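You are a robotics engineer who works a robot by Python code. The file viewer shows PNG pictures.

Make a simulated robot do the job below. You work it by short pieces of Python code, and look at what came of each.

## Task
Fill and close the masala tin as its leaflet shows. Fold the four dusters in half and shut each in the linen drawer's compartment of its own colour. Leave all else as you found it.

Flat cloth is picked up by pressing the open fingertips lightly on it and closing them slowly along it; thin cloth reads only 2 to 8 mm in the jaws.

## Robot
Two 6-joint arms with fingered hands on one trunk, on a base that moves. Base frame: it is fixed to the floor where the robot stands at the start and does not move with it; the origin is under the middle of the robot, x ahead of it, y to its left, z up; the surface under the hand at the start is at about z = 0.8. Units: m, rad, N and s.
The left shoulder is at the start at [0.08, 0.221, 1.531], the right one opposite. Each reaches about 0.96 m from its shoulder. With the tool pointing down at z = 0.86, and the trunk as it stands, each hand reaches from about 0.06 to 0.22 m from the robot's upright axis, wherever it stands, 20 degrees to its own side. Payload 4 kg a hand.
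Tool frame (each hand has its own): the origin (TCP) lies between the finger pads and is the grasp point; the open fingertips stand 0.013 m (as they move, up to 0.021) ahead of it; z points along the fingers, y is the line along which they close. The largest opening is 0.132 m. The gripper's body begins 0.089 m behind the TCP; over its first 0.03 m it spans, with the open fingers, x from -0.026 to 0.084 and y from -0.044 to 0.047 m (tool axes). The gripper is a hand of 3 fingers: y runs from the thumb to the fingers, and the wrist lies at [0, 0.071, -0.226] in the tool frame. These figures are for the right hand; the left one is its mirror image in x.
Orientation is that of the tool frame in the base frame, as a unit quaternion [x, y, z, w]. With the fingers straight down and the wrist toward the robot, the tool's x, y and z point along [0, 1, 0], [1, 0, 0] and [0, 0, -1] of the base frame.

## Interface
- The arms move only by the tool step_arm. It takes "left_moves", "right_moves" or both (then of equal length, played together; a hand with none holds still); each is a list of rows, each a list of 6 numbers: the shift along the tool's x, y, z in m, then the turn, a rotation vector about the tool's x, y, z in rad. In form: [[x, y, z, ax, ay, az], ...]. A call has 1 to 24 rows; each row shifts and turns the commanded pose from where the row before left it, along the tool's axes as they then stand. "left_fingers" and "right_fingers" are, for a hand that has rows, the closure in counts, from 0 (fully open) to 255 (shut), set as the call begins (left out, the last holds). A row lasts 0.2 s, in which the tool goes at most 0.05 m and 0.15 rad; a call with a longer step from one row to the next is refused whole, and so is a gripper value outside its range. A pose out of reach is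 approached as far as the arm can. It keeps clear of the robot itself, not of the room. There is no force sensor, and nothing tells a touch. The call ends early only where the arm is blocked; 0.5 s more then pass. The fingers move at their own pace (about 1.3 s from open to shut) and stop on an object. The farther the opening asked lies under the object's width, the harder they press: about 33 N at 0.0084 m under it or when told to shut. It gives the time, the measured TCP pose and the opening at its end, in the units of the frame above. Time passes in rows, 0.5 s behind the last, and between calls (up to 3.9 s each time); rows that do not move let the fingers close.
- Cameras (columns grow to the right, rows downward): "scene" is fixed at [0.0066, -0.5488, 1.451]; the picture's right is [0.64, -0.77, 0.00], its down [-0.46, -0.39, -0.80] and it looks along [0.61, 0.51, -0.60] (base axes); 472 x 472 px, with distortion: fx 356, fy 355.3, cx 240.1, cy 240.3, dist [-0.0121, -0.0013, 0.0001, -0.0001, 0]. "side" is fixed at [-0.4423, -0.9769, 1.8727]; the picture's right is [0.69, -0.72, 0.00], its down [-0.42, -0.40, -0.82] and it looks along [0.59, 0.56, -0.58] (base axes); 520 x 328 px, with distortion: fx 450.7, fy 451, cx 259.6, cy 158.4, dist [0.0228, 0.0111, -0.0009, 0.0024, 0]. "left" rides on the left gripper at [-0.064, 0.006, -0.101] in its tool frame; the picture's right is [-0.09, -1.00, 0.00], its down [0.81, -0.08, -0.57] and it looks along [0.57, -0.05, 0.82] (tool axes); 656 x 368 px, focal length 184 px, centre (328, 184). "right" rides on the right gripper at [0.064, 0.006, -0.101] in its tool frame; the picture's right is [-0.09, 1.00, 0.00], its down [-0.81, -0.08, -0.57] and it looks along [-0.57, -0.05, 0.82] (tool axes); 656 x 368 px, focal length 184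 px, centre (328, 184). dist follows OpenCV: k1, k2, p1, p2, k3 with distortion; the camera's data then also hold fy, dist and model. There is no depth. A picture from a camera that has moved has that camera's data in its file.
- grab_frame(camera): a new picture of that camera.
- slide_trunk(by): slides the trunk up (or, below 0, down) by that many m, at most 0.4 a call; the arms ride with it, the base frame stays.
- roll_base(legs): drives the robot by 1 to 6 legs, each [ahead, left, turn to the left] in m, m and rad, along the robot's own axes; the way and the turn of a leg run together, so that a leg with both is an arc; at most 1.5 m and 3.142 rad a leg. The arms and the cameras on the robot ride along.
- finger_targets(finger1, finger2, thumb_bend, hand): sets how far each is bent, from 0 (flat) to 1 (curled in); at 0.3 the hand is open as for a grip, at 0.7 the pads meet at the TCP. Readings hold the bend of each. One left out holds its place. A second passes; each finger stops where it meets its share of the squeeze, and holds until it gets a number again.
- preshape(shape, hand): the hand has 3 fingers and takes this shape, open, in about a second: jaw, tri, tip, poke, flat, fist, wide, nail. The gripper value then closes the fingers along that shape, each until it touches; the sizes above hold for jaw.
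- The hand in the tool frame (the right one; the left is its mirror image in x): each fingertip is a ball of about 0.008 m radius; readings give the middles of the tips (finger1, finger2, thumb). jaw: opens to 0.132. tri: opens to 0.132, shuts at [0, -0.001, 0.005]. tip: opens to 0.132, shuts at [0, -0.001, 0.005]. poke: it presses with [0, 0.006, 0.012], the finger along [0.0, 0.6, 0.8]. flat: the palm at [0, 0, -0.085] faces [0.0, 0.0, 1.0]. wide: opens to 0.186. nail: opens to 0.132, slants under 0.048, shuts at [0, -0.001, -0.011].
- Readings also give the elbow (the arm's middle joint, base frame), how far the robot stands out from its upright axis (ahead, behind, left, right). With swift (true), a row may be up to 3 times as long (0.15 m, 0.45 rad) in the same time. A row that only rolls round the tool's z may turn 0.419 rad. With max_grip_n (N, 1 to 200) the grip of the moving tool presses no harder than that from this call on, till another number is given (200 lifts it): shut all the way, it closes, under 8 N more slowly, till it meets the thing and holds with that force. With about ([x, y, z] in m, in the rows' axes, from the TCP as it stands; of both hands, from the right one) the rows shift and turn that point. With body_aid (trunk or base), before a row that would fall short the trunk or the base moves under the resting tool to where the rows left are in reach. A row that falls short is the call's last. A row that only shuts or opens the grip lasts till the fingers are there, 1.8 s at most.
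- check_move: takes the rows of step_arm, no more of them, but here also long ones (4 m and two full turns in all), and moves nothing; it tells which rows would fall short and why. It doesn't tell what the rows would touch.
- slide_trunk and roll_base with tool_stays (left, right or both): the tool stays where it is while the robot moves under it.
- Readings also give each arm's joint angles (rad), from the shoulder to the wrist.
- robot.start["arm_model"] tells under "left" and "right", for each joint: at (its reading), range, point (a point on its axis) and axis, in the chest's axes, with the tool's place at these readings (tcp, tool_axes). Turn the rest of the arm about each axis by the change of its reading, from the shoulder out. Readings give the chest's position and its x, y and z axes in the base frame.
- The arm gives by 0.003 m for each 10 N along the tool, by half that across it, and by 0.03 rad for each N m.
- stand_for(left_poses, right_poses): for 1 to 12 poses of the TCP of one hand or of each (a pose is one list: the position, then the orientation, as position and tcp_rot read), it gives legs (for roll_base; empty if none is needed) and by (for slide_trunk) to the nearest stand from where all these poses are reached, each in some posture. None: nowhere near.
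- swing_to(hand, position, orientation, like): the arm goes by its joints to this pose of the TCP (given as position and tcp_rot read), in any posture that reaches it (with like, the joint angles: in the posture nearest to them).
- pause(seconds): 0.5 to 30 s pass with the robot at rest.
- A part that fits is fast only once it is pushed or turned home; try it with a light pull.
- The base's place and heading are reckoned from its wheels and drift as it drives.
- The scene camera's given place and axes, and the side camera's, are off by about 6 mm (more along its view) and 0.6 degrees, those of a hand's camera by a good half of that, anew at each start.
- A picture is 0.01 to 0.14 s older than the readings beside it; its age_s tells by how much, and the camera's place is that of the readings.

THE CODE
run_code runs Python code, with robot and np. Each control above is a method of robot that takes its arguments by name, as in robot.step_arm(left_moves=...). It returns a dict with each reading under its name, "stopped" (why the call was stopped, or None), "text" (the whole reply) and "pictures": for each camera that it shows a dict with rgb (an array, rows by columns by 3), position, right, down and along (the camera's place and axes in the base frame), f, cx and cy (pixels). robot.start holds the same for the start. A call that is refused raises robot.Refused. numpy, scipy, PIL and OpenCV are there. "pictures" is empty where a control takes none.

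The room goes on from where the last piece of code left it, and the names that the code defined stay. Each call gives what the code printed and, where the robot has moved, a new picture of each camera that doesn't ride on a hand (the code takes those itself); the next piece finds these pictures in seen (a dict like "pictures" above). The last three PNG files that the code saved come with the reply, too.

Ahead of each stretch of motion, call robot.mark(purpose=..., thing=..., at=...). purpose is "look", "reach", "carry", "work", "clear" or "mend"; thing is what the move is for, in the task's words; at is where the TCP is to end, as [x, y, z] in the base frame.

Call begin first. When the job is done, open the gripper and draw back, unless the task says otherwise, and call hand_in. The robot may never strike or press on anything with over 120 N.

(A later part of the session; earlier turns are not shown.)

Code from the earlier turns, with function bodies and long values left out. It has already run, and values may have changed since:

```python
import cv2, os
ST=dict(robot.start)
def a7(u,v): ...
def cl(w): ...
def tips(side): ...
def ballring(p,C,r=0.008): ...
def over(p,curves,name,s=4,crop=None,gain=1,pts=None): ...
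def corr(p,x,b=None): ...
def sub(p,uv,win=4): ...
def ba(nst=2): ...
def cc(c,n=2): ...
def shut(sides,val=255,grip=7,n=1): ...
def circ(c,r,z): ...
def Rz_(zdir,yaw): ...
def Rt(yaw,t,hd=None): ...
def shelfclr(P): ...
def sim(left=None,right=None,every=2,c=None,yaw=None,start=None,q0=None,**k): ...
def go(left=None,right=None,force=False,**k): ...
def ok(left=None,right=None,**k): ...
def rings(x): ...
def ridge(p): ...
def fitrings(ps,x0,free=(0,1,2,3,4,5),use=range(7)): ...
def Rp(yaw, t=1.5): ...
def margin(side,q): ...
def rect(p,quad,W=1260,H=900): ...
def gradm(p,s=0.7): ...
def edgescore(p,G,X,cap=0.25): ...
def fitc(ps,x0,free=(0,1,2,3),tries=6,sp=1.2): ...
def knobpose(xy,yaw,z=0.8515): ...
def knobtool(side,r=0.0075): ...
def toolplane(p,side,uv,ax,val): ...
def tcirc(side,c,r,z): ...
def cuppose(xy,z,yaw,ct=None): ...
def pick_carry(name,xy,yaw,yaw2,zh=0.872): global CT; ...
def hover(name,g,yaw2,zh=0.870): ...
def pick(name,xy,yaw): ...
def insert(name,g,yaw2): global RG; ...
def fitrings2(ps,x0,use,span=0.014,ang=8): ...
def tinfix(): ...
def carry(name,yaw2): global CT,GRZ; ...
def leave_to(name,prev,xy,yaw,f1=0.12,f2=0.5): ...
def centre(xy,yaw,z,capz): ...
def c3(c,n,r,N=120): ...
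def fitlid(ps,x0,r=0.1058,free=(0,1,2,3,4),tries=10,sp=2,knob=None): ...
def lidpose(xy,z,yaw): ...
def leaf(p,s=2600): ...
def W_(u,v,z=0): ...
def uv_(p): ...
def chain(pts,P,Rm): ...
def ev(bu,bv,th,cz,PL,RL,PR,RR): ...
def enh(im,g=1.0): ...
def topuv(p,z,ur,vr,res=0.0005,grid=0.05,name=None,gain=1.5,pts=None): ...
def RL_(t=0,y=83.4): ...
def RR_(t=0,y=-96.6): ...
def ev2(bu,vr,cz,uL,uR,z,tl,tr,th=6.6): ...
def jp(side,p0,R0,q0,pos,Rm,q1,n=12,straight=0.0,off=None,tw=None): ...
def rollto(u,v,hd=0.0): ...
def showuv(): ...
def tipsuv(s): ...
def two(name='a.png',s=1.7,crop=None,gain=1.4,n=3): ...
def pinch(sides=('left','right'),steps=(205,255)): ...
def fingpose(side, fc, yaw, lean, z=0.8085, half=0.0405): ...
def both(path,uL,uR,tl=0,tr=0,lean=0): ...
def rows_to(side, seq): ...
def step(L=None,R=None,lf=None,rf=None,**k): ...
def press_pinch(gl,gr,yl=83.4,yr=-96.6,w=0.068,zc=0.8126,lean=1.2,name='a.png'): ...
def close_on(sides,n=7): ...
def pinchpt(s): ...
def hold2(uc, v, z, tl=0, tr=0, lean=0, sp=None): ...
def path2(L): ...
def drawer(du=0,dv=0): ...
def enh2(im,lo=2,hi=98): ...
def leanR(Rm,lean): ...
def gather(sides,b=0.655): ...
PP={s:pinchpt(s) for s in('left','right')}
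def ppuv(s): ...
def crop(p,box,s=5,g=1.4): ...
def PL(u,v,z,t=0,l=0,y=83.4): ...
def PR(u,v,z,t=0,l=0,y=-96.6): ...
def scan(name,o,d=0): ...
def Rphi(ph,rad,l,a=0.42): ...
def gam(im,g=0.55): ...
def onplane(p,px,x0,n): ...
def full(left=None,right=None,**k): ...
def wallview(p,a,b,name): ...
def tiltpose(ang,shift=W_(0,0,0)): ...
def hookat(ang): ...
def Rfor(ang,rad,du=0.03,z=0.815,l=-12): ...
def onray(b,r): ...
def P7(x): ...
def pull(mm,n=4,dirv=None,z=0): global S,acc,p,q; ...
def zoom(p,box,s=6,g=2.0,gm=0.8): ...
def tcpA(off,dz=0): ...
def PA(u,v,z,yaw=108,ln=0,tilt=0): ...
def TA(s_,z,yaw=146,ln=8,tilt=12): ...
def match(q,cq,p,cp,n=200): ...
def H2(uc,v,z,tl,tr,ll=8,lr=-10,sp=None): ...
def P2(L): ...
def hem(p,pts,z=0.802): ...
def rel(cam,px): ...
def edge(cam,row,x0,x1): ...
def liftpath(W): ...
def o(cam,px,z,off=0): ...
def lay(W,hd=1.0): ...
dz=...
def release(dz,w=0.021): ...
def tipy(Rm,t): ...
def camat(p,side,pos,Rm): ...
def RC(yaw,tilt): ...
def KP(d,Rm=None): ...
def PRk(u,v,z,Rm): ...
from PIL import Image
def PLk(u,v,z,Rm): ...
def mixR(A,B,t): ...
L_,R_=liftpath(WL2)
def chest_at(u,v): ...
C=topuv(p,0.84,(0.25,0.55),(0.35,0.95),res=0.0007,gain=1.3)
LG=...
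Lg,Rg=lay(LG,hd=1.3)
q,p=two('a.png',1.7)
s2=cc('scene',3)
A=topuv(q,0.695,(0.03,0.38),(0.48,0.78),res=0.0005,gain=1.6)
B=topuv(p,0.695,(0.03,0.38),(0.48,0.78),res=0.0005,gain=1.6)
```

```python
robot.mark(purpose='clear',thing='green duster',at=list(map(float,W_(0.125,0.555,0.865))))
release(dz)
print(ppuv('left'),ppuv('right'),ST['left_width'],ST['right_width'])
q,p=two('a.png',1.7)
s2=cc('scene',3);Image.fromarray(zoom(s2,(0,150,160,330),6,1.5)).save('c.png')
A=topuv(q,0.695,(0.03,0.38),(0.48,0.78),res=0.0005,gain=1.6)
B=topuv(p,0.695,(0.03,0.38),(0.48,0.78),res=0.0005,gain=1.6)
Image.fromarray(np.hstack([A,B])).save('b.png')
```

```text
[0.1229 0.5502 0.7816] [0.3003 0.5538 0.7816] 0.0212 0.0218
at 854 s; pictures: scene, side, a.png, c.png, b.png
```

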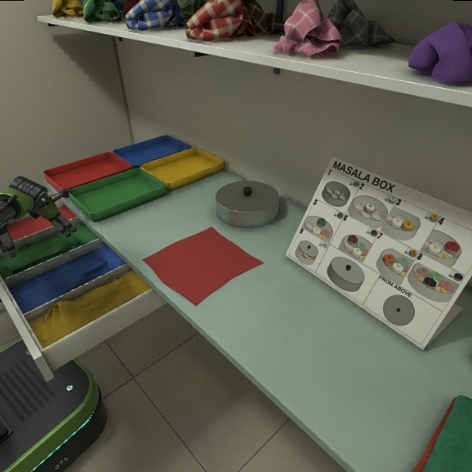

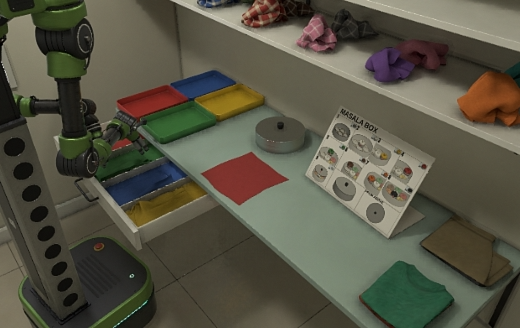

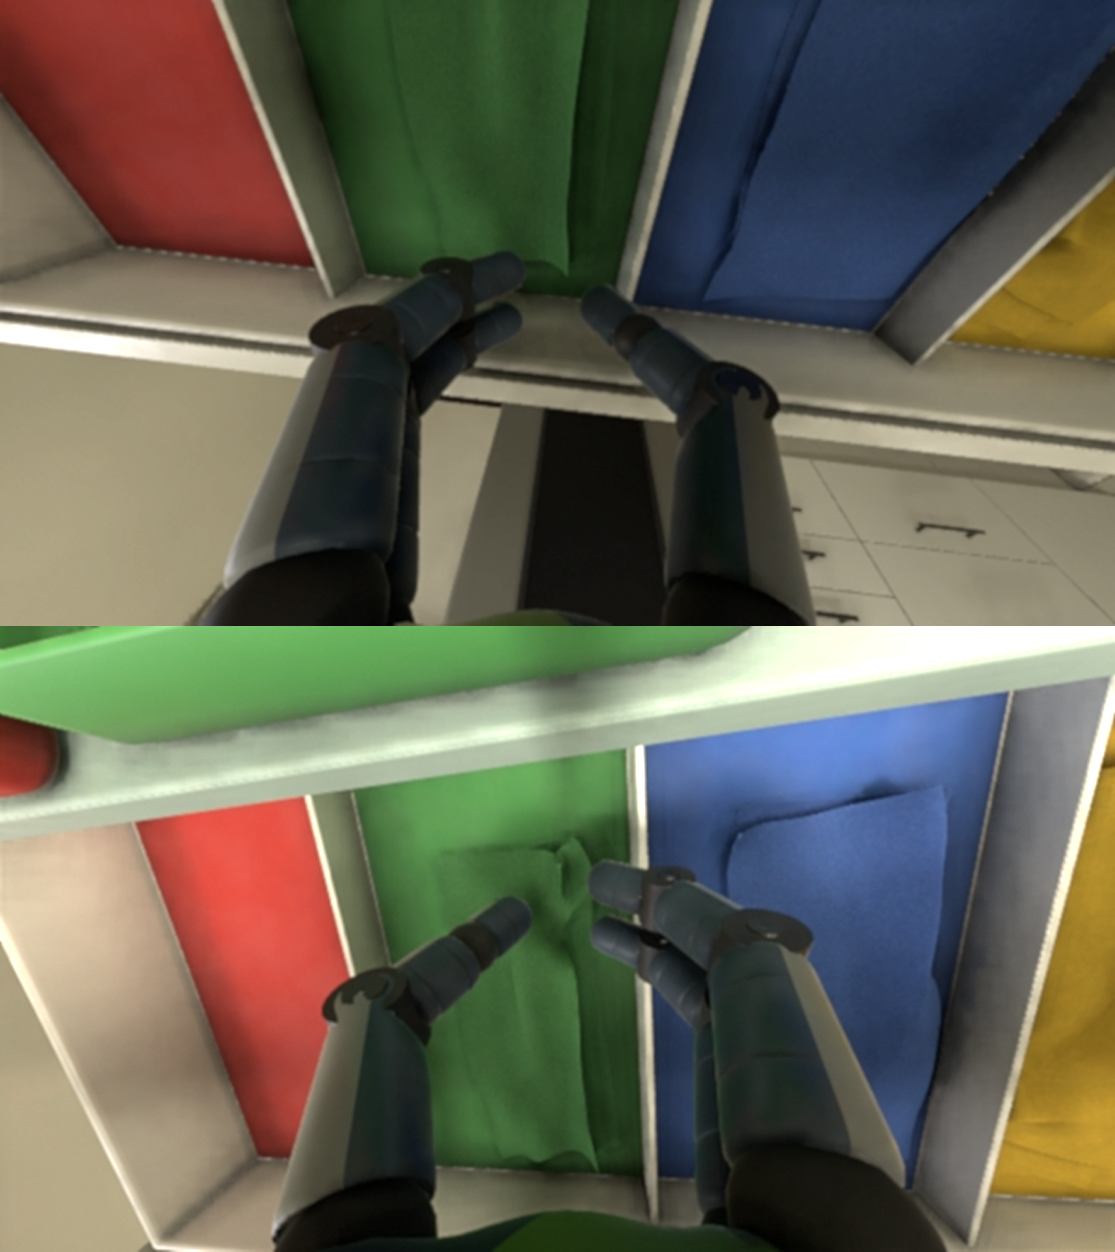

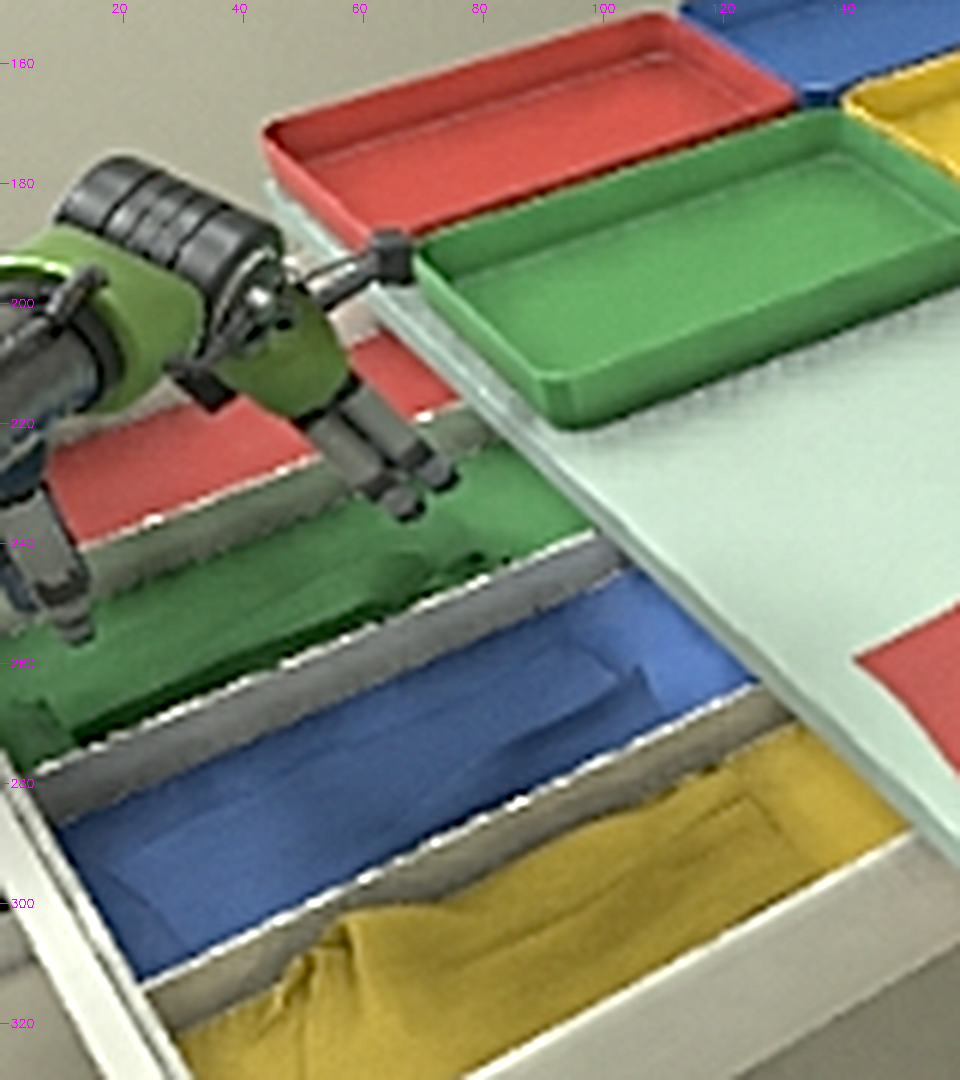

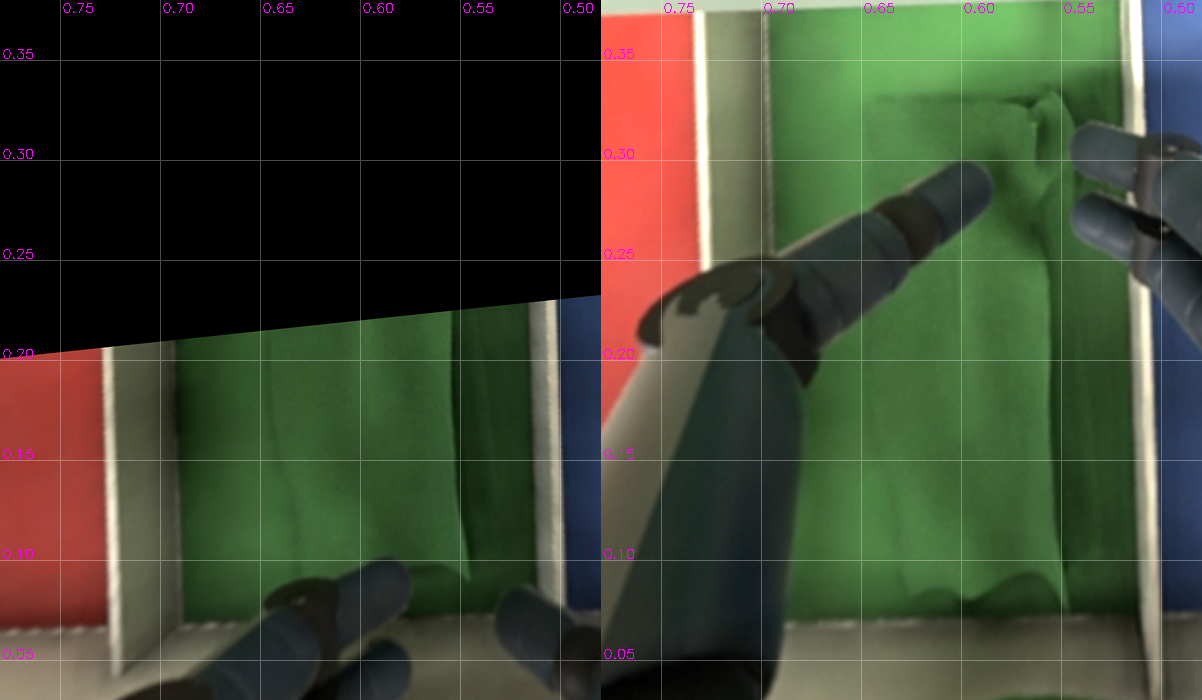

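```python
def enh(im,sig=25,k=3.0):
    g=im.astype(np.float32).sum(2)+3;L=np.log(g);d=L-cv2.GaussianBlur(L,(0,0),sig)
    return np.clip(128+d*128*k,0,255).astype(np.uint8)
q=cc('left',8);p=cc('right',8)
A=topuv(q,0.697,(0.03,0.38),(0.48,0.72),res=0.0004,gain=2.0,grid=0)
B=topuv(p,0.697,(0.03,0.38),(0.48,0.72),res=0.0004,gain=1.3,grid=0)
Image.fromarray(np.hstack([enh(A),enh(B)])).save('a.png')
s2=cc('scene',8);Image.fromarray(enh(zoom(s2,(0,215,110,305),10,1.5),40,2.5)).save('b.png')
Image.fromarray(enh(zoom(p,(220,100,420,340),5,1.2),40,2.5)).save('c.png')
```

```text
at 854 s; pictures: a.png, b.png, c.png
```

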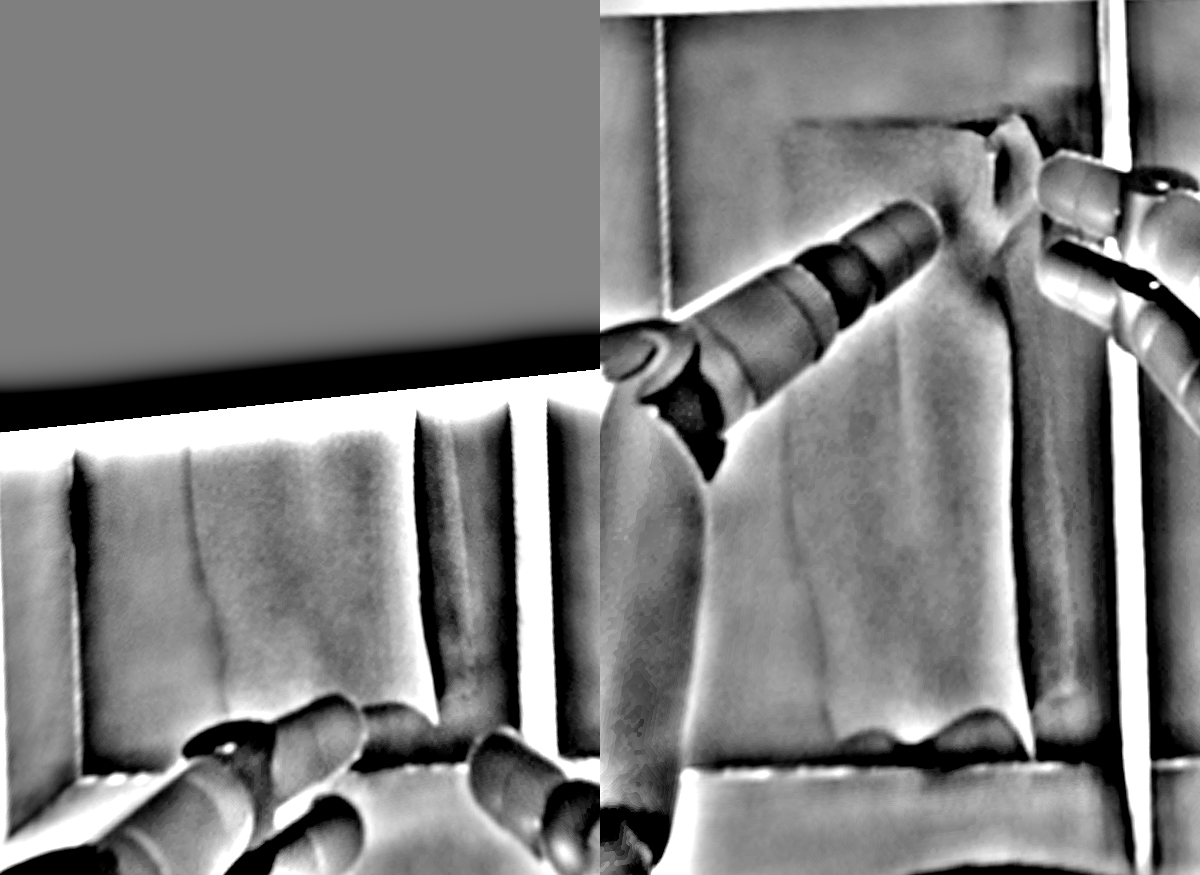

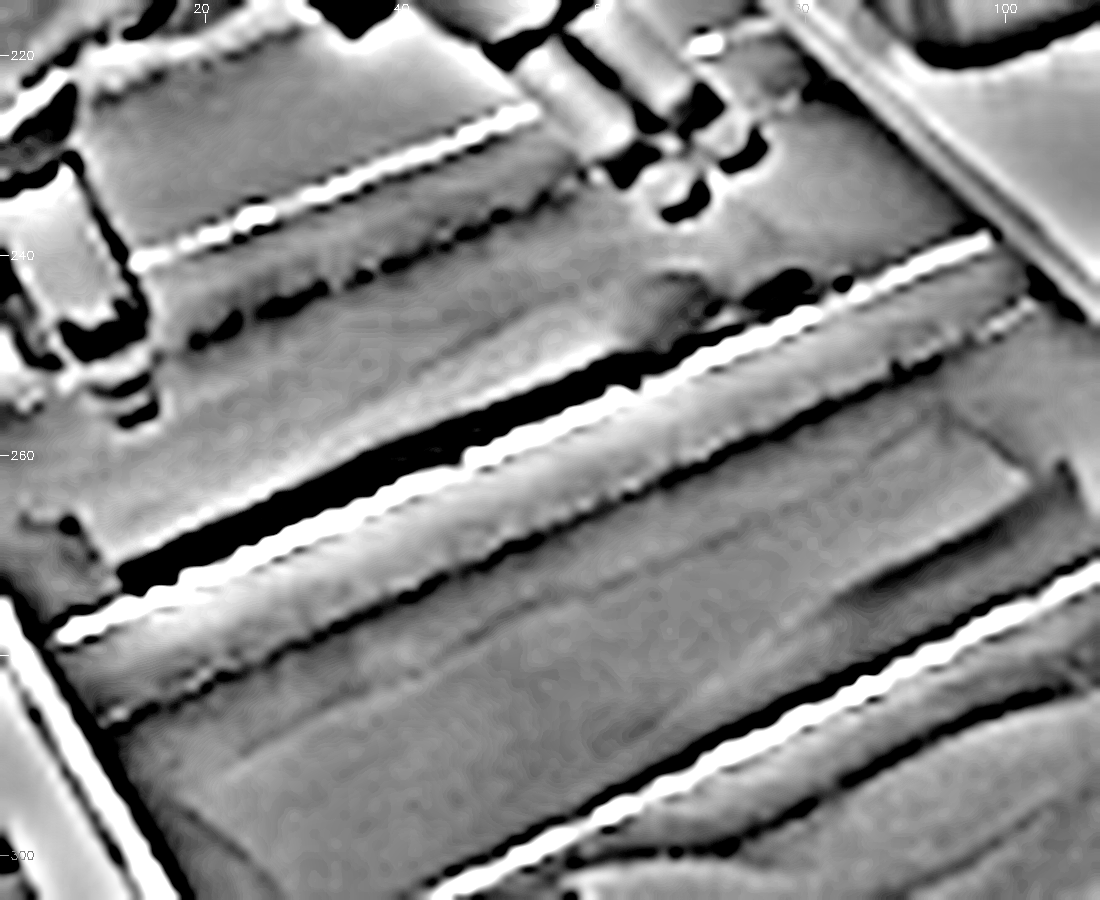

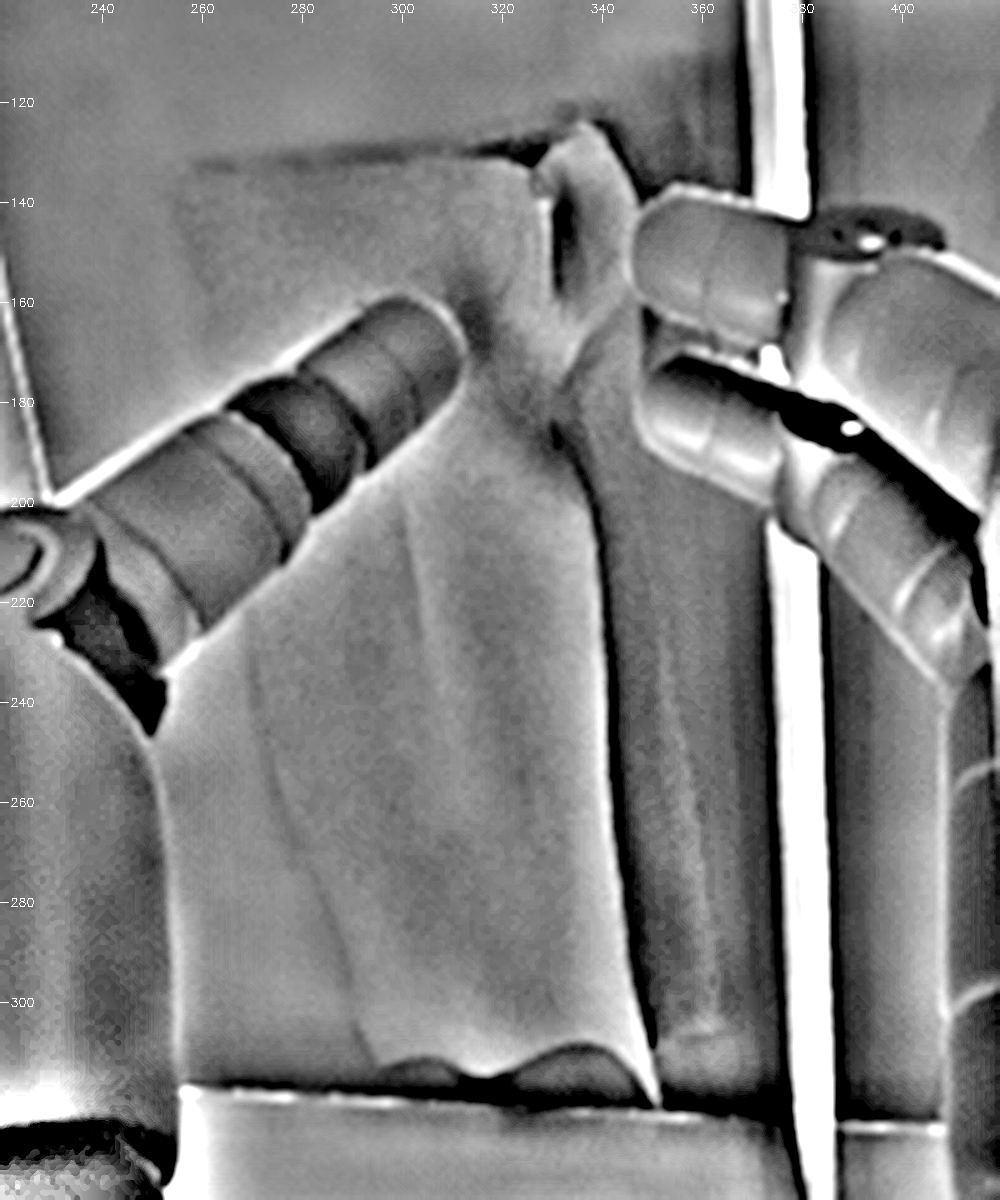

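```python
Image.fromarray(np.hstack([zoom(q,(280,0,420,190),5,4.0,0.8),zoom(p,(300,150,400,340),5,2.2,0.8)])).save('a.png')
print(uv_(q['position']),uv_(p['position']))
Image.fromarray(zoom(p,(290,100,380,210),10,1.8,0.9)).save('b.png')
sd_=cc('side',8);Image.fromarray(zoom(sd_,(80,125,200,235),9,1.6)).save('c.png')
```

```text
[0.1904 0.5489 0.885 ] [0.3171 0.5383 0.8993]
at 854 s; pictures: a.png, b.png, c.png
```

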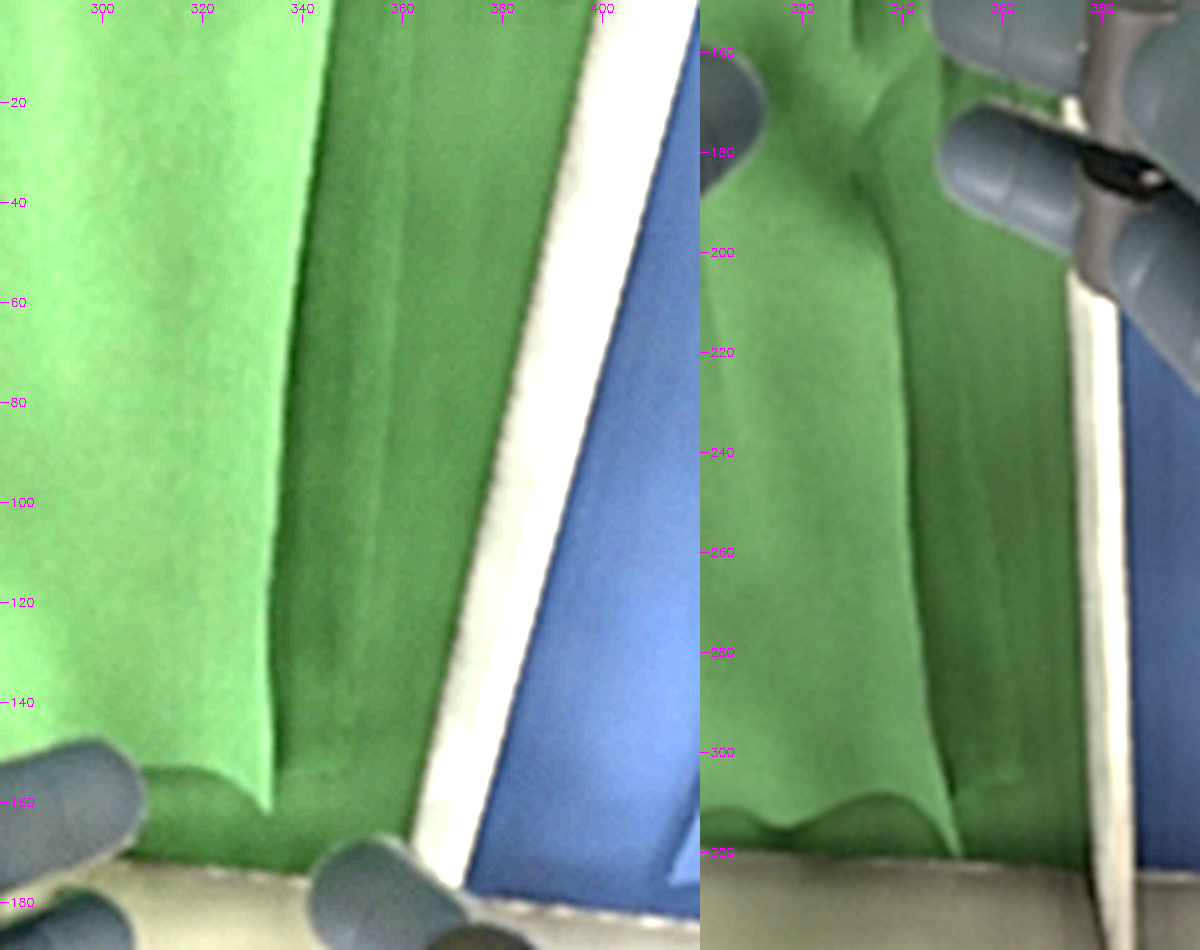

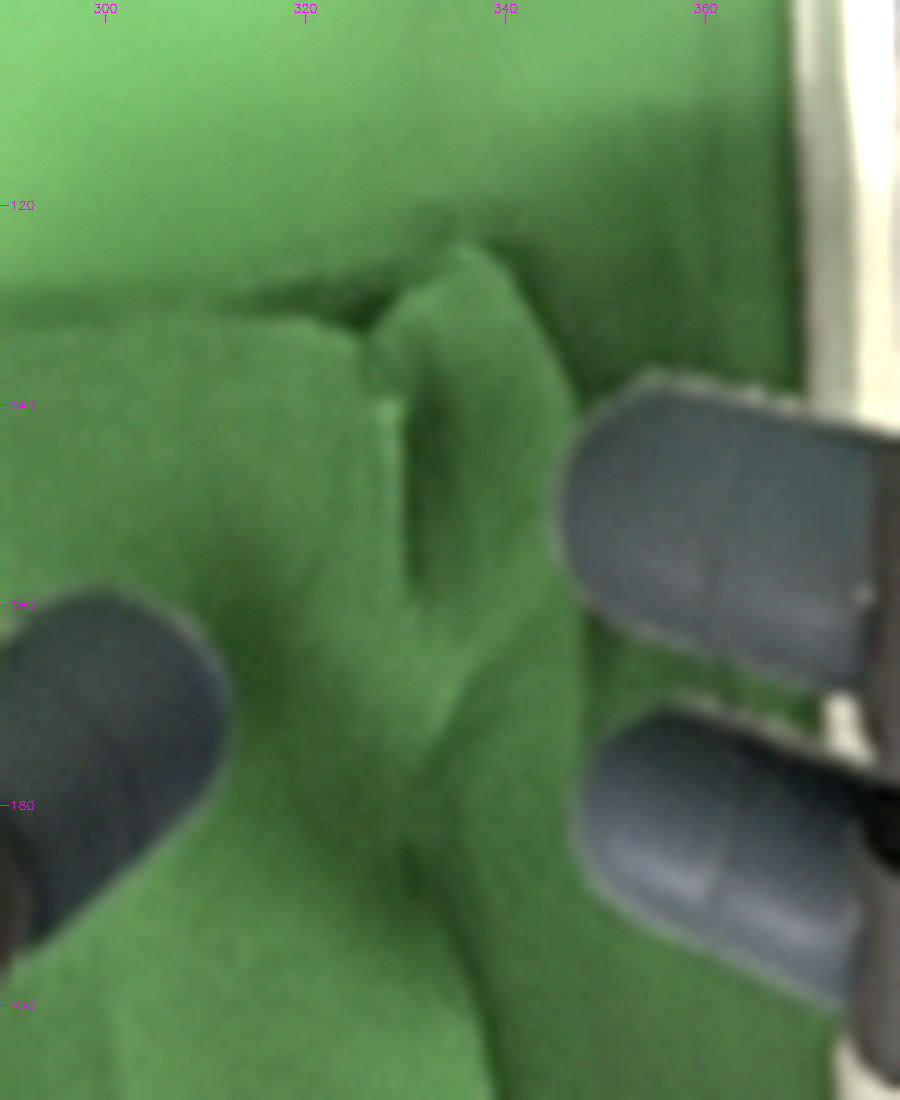

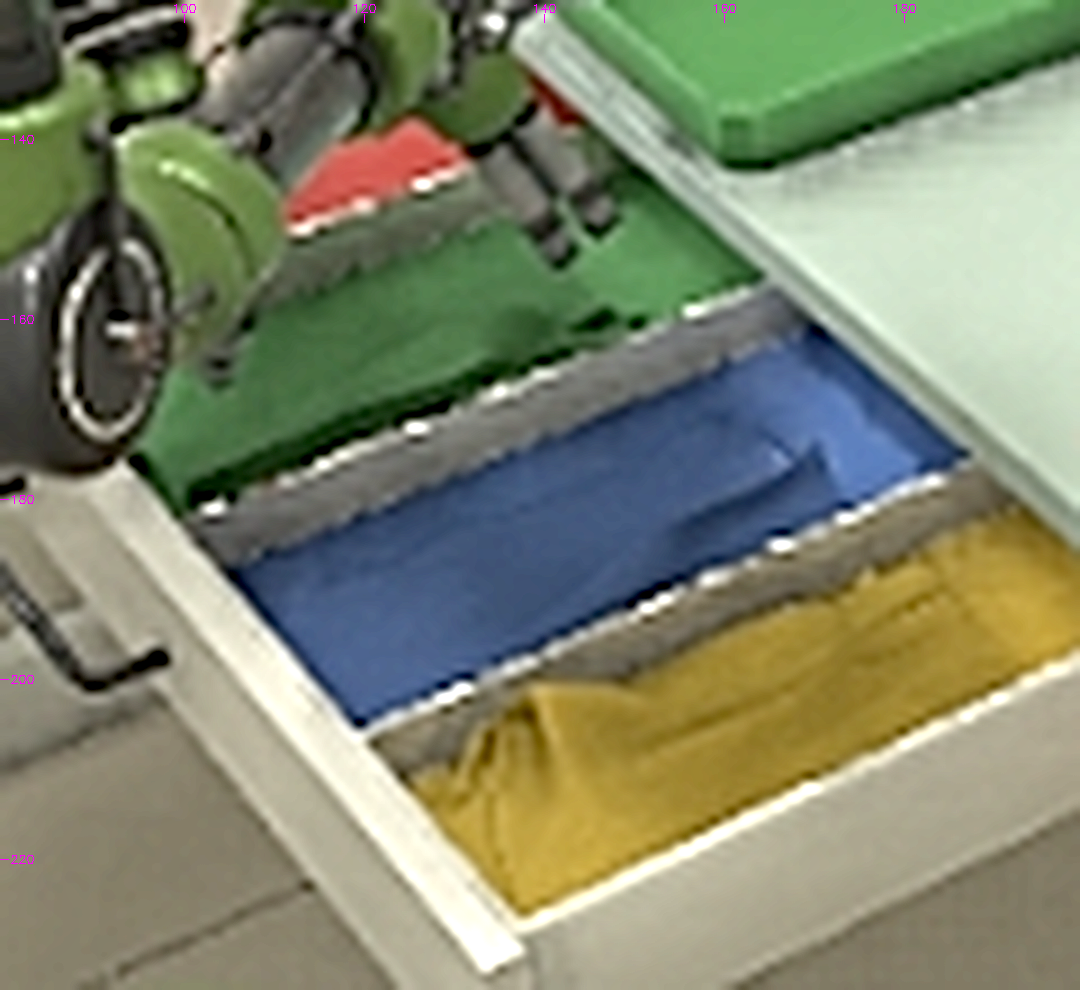

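```python
bu,bv=uv_(ST['robot x, y, heading'][:2])[:2]
TB=(-0.052,0.065)
du,dv=bu-TB[0],bv-TB[1]
Lp=[(W_(0.13,0.548,0.85),leanR(RL_(0,84.4),-2)),(W_(0.24,0.54,0.90),Rp(84.4,0.7)),(W_(0.425+du,0.10+dv,0.90),Rp(84.4,0.7))]
Rq=[(W_(0.305,0.552,0.855),leanR(RR_(19,-95.6),-3)),(W_(0.415,0.543,0.903),RR_(13,-95.6)),(W_(0.598+du,0.102+dv,0.90),Rp(-95.6,0.7))]
sim(Lp,Rq,v=0.035,every=4)
robot.mark(purpose='reach',thing='red duster',at=list(map(float,W_(0.425,0.10,0.90))))
go(Lp,Rq,lf=cl(0.068),rf=cl(0.068),v=0.035)
rollto(TB[0],TB[1]-0.008,hd=ST['robot x, y, heading'][2])
q,p=two('a.png',1.7)
A=topuv(q,0.801,(0.32,0.68),(-0.08,0.30),res=0.0005,gain=1.4)
B=topuv(p,0.801,(0.32,0.68),(-0.08,0.30),res=0.0005,gain=1.4)
Image.fromarray(np.hstack([A,B])).save('b.png')
```

```text
l 0 [0.185 0.533 0.787] q [-0.83 -0.47  2.04  0.52 -1.2   2.14] e 0.000 wr [0.19 0.59 1.02] el [-0.06  0.82  1.06] shelf 0.586
l 4 [0.23  0.522 0.868] q [-0.69 -0.37  2.2   0.57 -1.47  2.14] e 0.000 wr [0.24 0.59 1.1 ] el [-0.04  0.78  1.04] shelf 0.509
l 8 [0.351 0.5   0.9  ] q [-0.54 -0.03  2.    0.64 -1.66  2.1 ] e 0.000 wr [0.36 0.57 1.13] el [0.06 0.72 1.03] shelf 0.385
l 12 [0.453 0.482 0.9  ] q [-0.47  0.22  1.68  0.65 -1.65  2.01] e 0.000 wr [0.46 0.55 1.13] el [0.15 0.68 1.05] shelf 0.296
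r 0 [0.36  0.515 0.786] q [-0.57 -0.36  1.88  0.5  -0.77  1.95] e 0.000 wr [0.27 0.43 0.99] el [-0.01  0.23  1.04] shelf 0.522
r 4 [0.404 0.506 0.872] q [-0.45 -0.21  2.05  0.45 -1.21  2.06] e 0.000 wr [0.33 0.44 1.09] el [0.04 0.27 1.03] shelf 0.414
r 8 [0.524 0.483 0.902] q [-0.23  0.16  1.76  0.57 -1.5   2.  ] e 0.000 wr [0.48 0.42 1.13] el [0.17 0.32 1.04] shelf 0.265
r 12 [0.625 0.464 0.9  ] q [-0.13  0.51  1.26  0.65 -1.54  1.92] e 0.000 wr [0.62 0.4  1.13] el [0.28 0.33 1.1 ] shelf 0.183
arm-arm [0.13 0.13 0.13 0.13 0.14 0.14 0.14 0.14 0.14 0.14 0.14 0.14 0.15]
left 12 rows; at [0.455  0.4836 0.8991] err mm [ 1.6  1.3 -0.9] deg 0.4 w 0.0679
right 12 rows; at [0.6244 0.4641 0.8991] err mm [-1.  -0.3 -0.9] deg 0.4 w 0.0685
base uv [-0.0497  0.0544] 0.085 None t 860.7
at 861 s; pictures: scene, side, a.png, b.png
```

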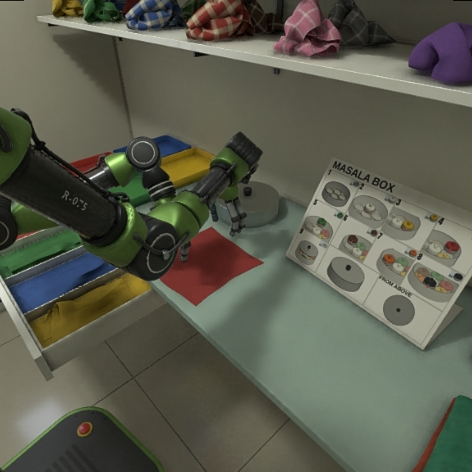

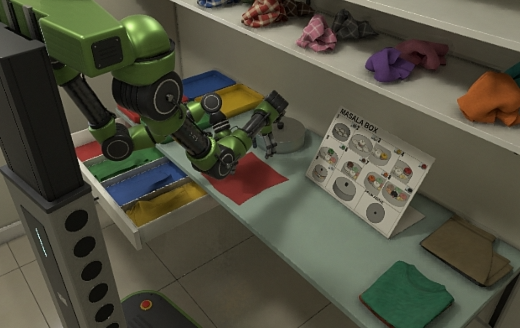

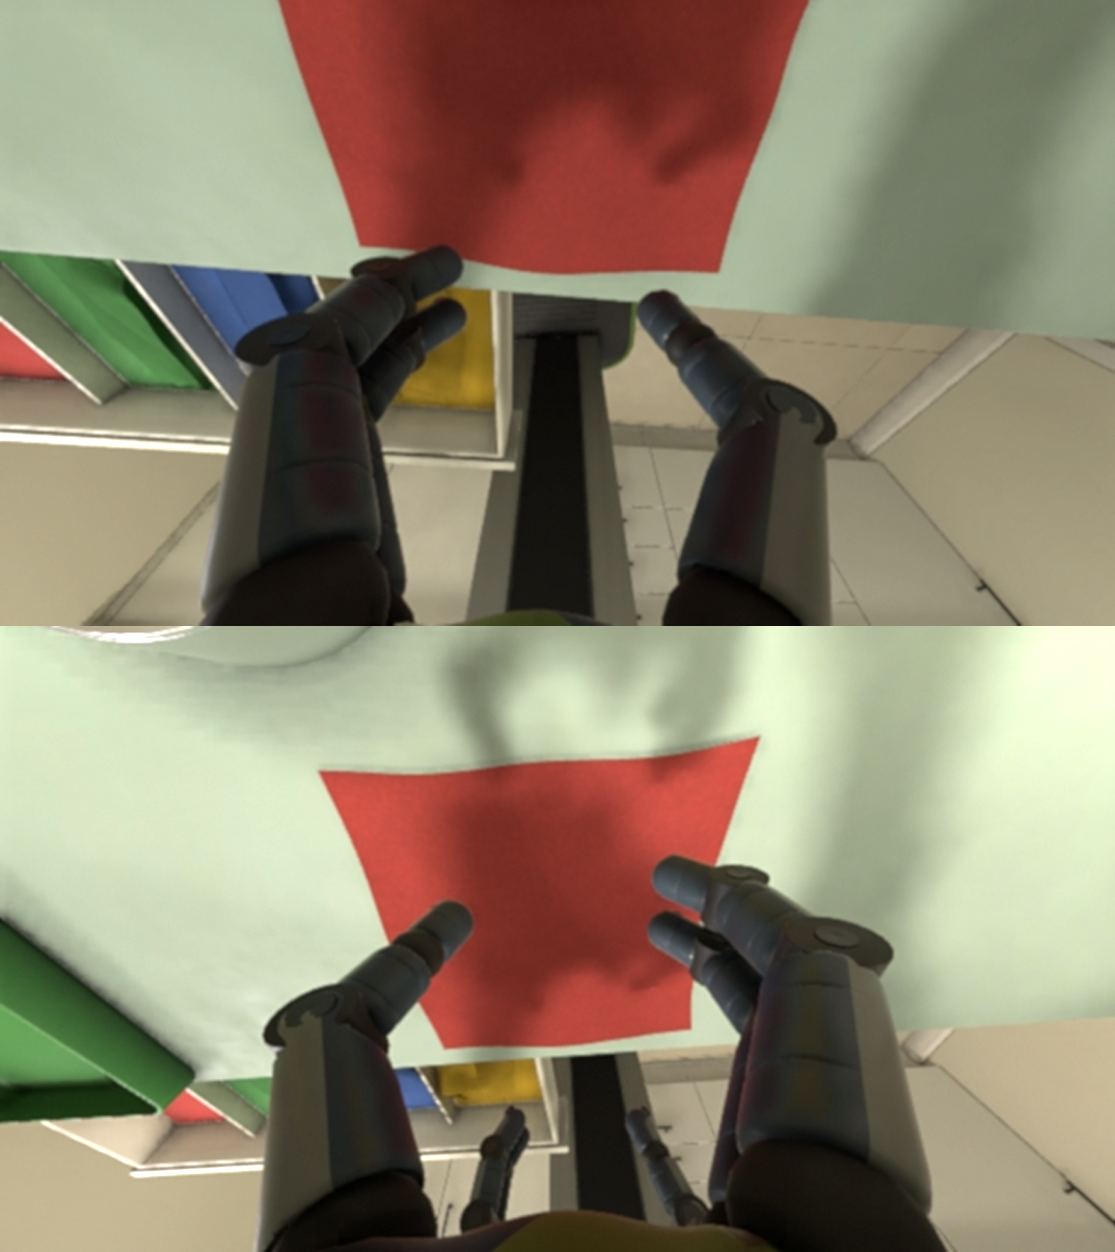

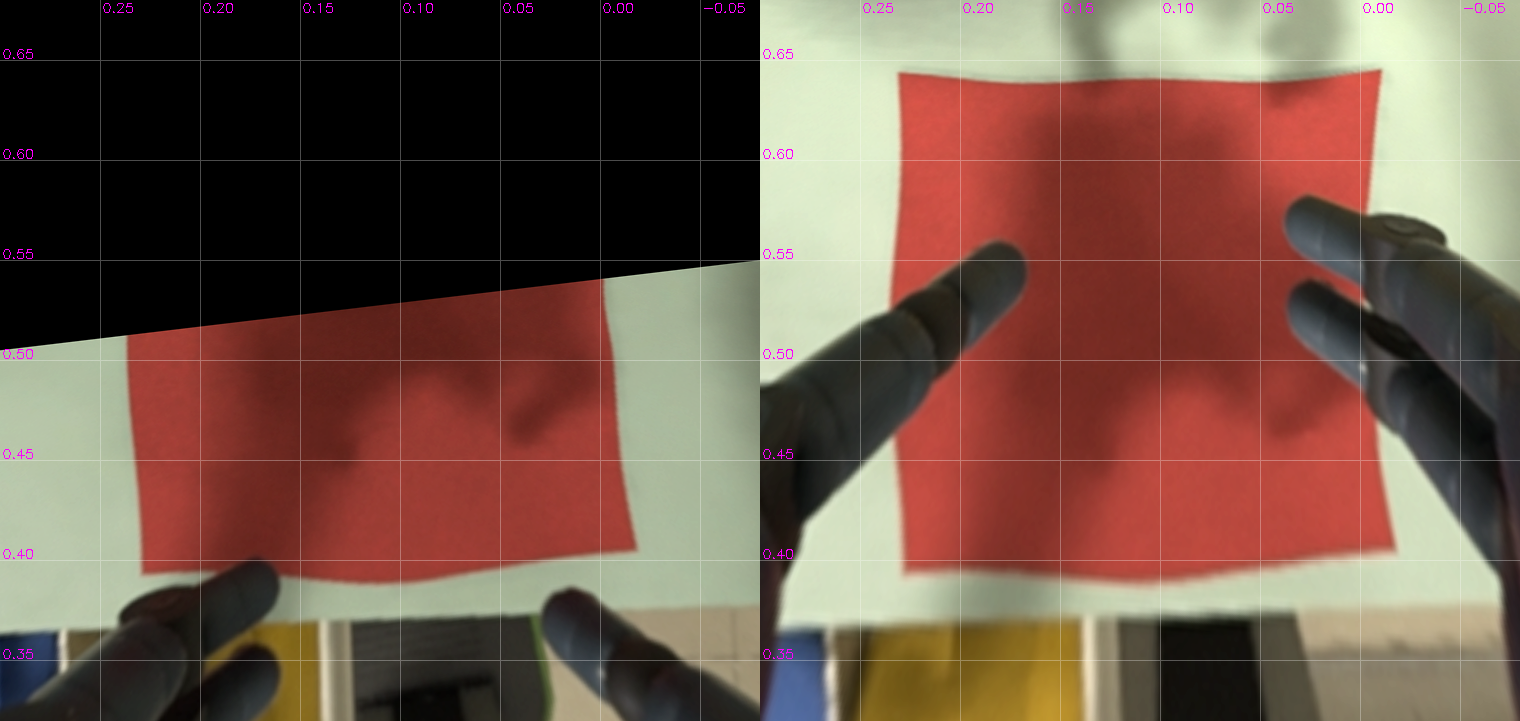

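```python
gl=(0.426,0.1085);gr=(0.603,0.112)
robot.mark(purpose='reach',thing='red duster',at=list(map(float,W_(*gl,0.813))))
sd=press_pinch(gl,gr,yl=84.9,yr=-95.6,zc=0.8131,lean=0.7)
q,p=two('a.png',1.7)
```

```text
left 7 rows; at [0.4353 0.0573 0.8143] err mm [-0.3 -1.5  1.2] deg 0.3 w 0.068
right 7 rows; at [0.6111 0.0402 0.8155] err mm [-0.8 -1.8  2.4] deg 0.2 w 0.0684
left [[0.4364, 0.1492, 0.8085], [0.4124, 0.1482, 0.8093], [0.4271, 0.064, 0.8101]]
right [[0.6158, 0.0682, 0.8115], [0.5909, 0.0681, 0.8112], [0.6007, 0.1527, 0.8105]]
at 863 s; pictures: scene, side, a.png
```

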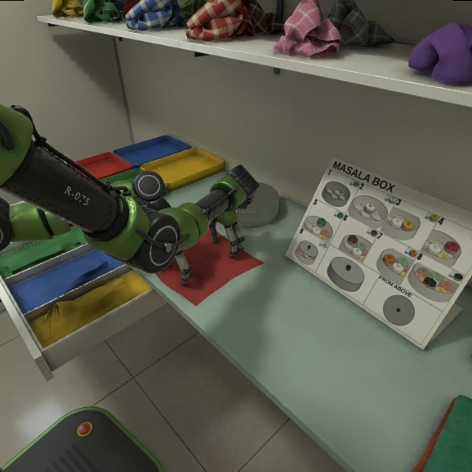

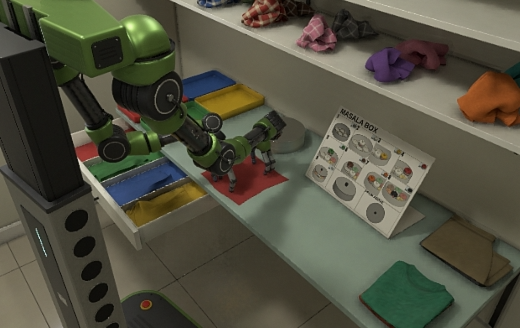

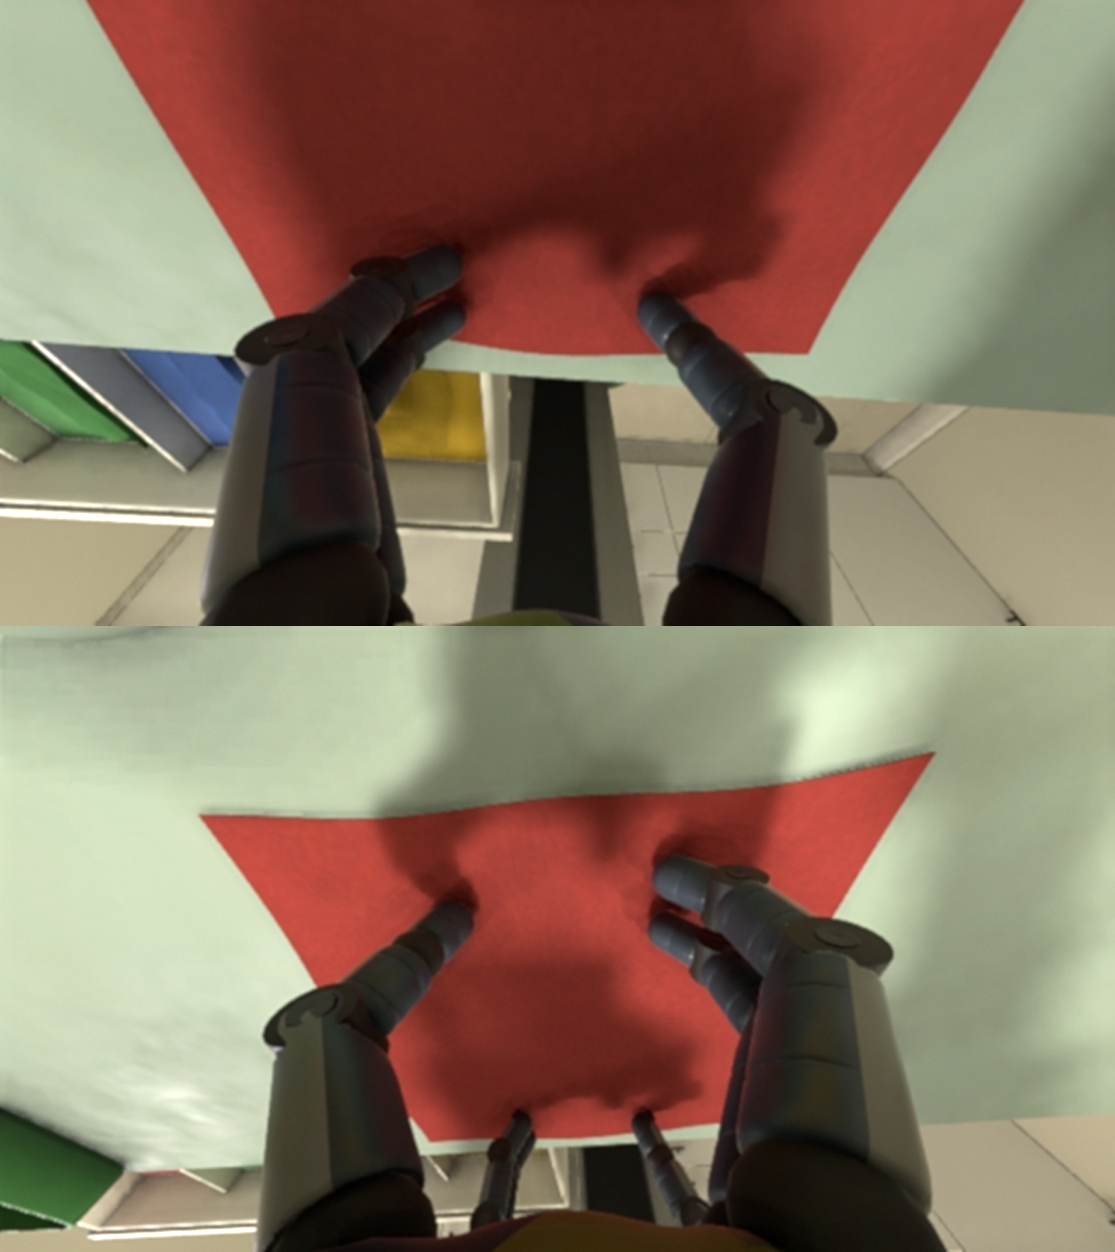

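```python
robot.mark(purpose='work',thing='red duster',at=list(map(float,W_(*gl,0.813))))
gather(['right','left'])
q,p=two('a.png',1.7)
```

```text
right t 863.6 [0.64, 0.63, 0.65] z 0.8153 [[0.0119, 0.0168, 0.0043], [-0.0127, 0.0189, 0.005], [-0.0002, -0.0165, 0.0039]]
left t 865.0 [0.65, 0.65, 0.64] z 0.8151 [[-0.0124, 0.0157, 0.0051], [0.0119, 0.0173, 0.0046], [-0.0003, -0.019, 0.0032]]
at 865 s; pictures: scene, side, a.png
```

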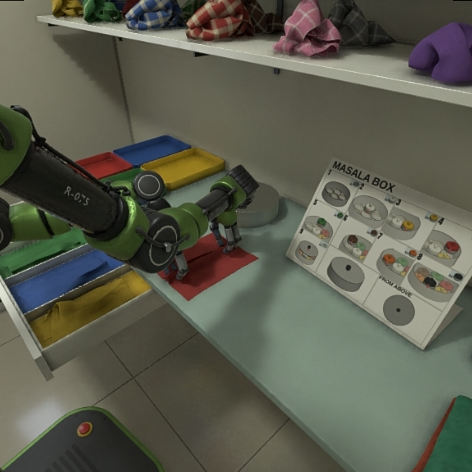

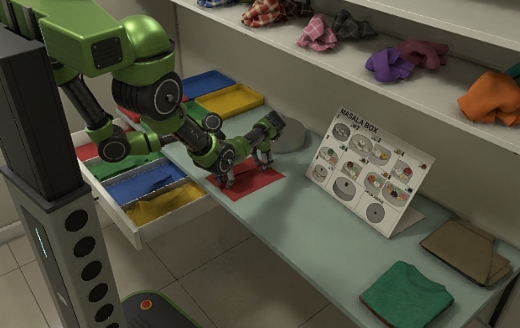

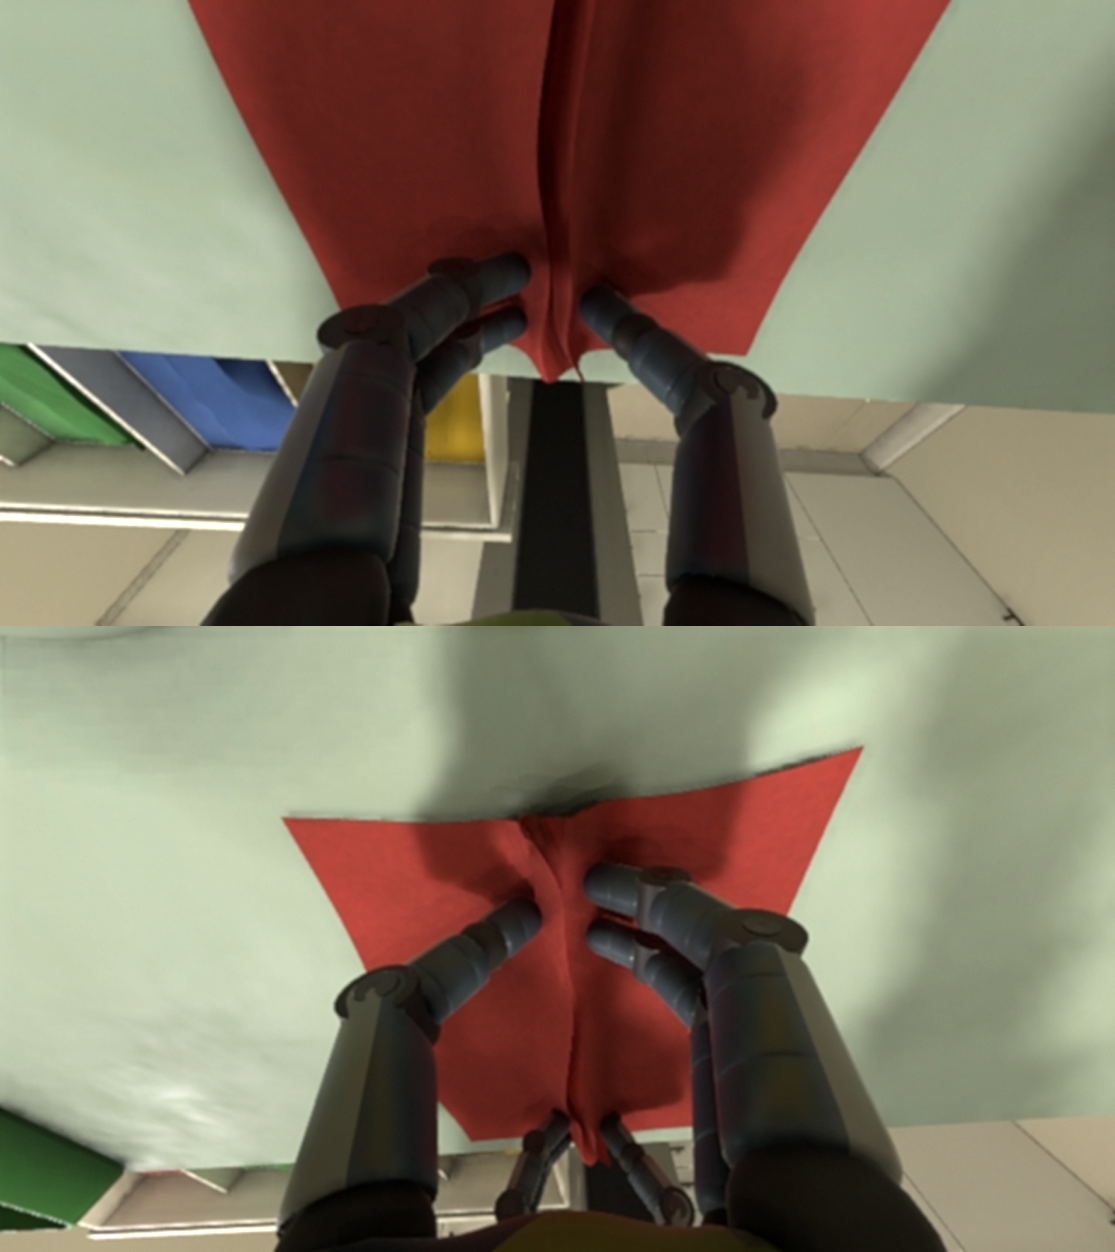

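```python
close_on(['left','right'],n=5)
PP['left']=pinchpt('left');PP['right']=pinchpt('right')
a,b=ppuv('left'),ppuv('right');SP=float(np.linalg.norm((a-b)[:2]));c=(a+b)/2;h0=np.degrees(np.arctan2(b[1]-a[1],b[0]-a[0]));print(a,b,SP,h0)
WL=[(c[0],c[1],0.86,h0,0,2,1),(c[0]-0.015,c[1]+0.005,0.932,1.5,0,7,1.5),(0.39,0.15,0.945,1.8,0,12,1.8),(0.252,0.195,0.94,2,0,15,2)]
L_,R_=liftpath(WL)
if 0.001<ST['left_width']<0.015 and 0.001<ST['right_width']<0.015:
    robot.mark(purpose='carry',thing='red duster',at=list(map(float,L_[-1][0])))
    go(L_,R_,v=0.026)
    print(ST['left_width'],ST['right_width'],ppuv('left'),ppuv('right'))
q,p=two('a.png',1.7)
s=cc('scene',3);Image.fromarray(zoom(s,(0,180,200,360),5,1.5)).save('b.png')
```

```text
left t 866.8 w 0.0044 z 0.8143 [[-0.0121, 0.0009, 0.005], [0.0117, 0.0004, 0.0044], [0.0002, -0.0161, 0.0033]]
right t 866.8 w 0.0007 z 0.8143 [[0.012, 0.0074, 0.0041], [-0.0121, 0.0047, 0.0046], [-0.0001, -0.0097, 0.0027]]
[0.4265 0.0993 0.81  ] [0.6013 0.1114 0.8105] 0.17518783490079812 3.9509622191925597
at 867 s; pictures: scene, side, a.png, b.png
```

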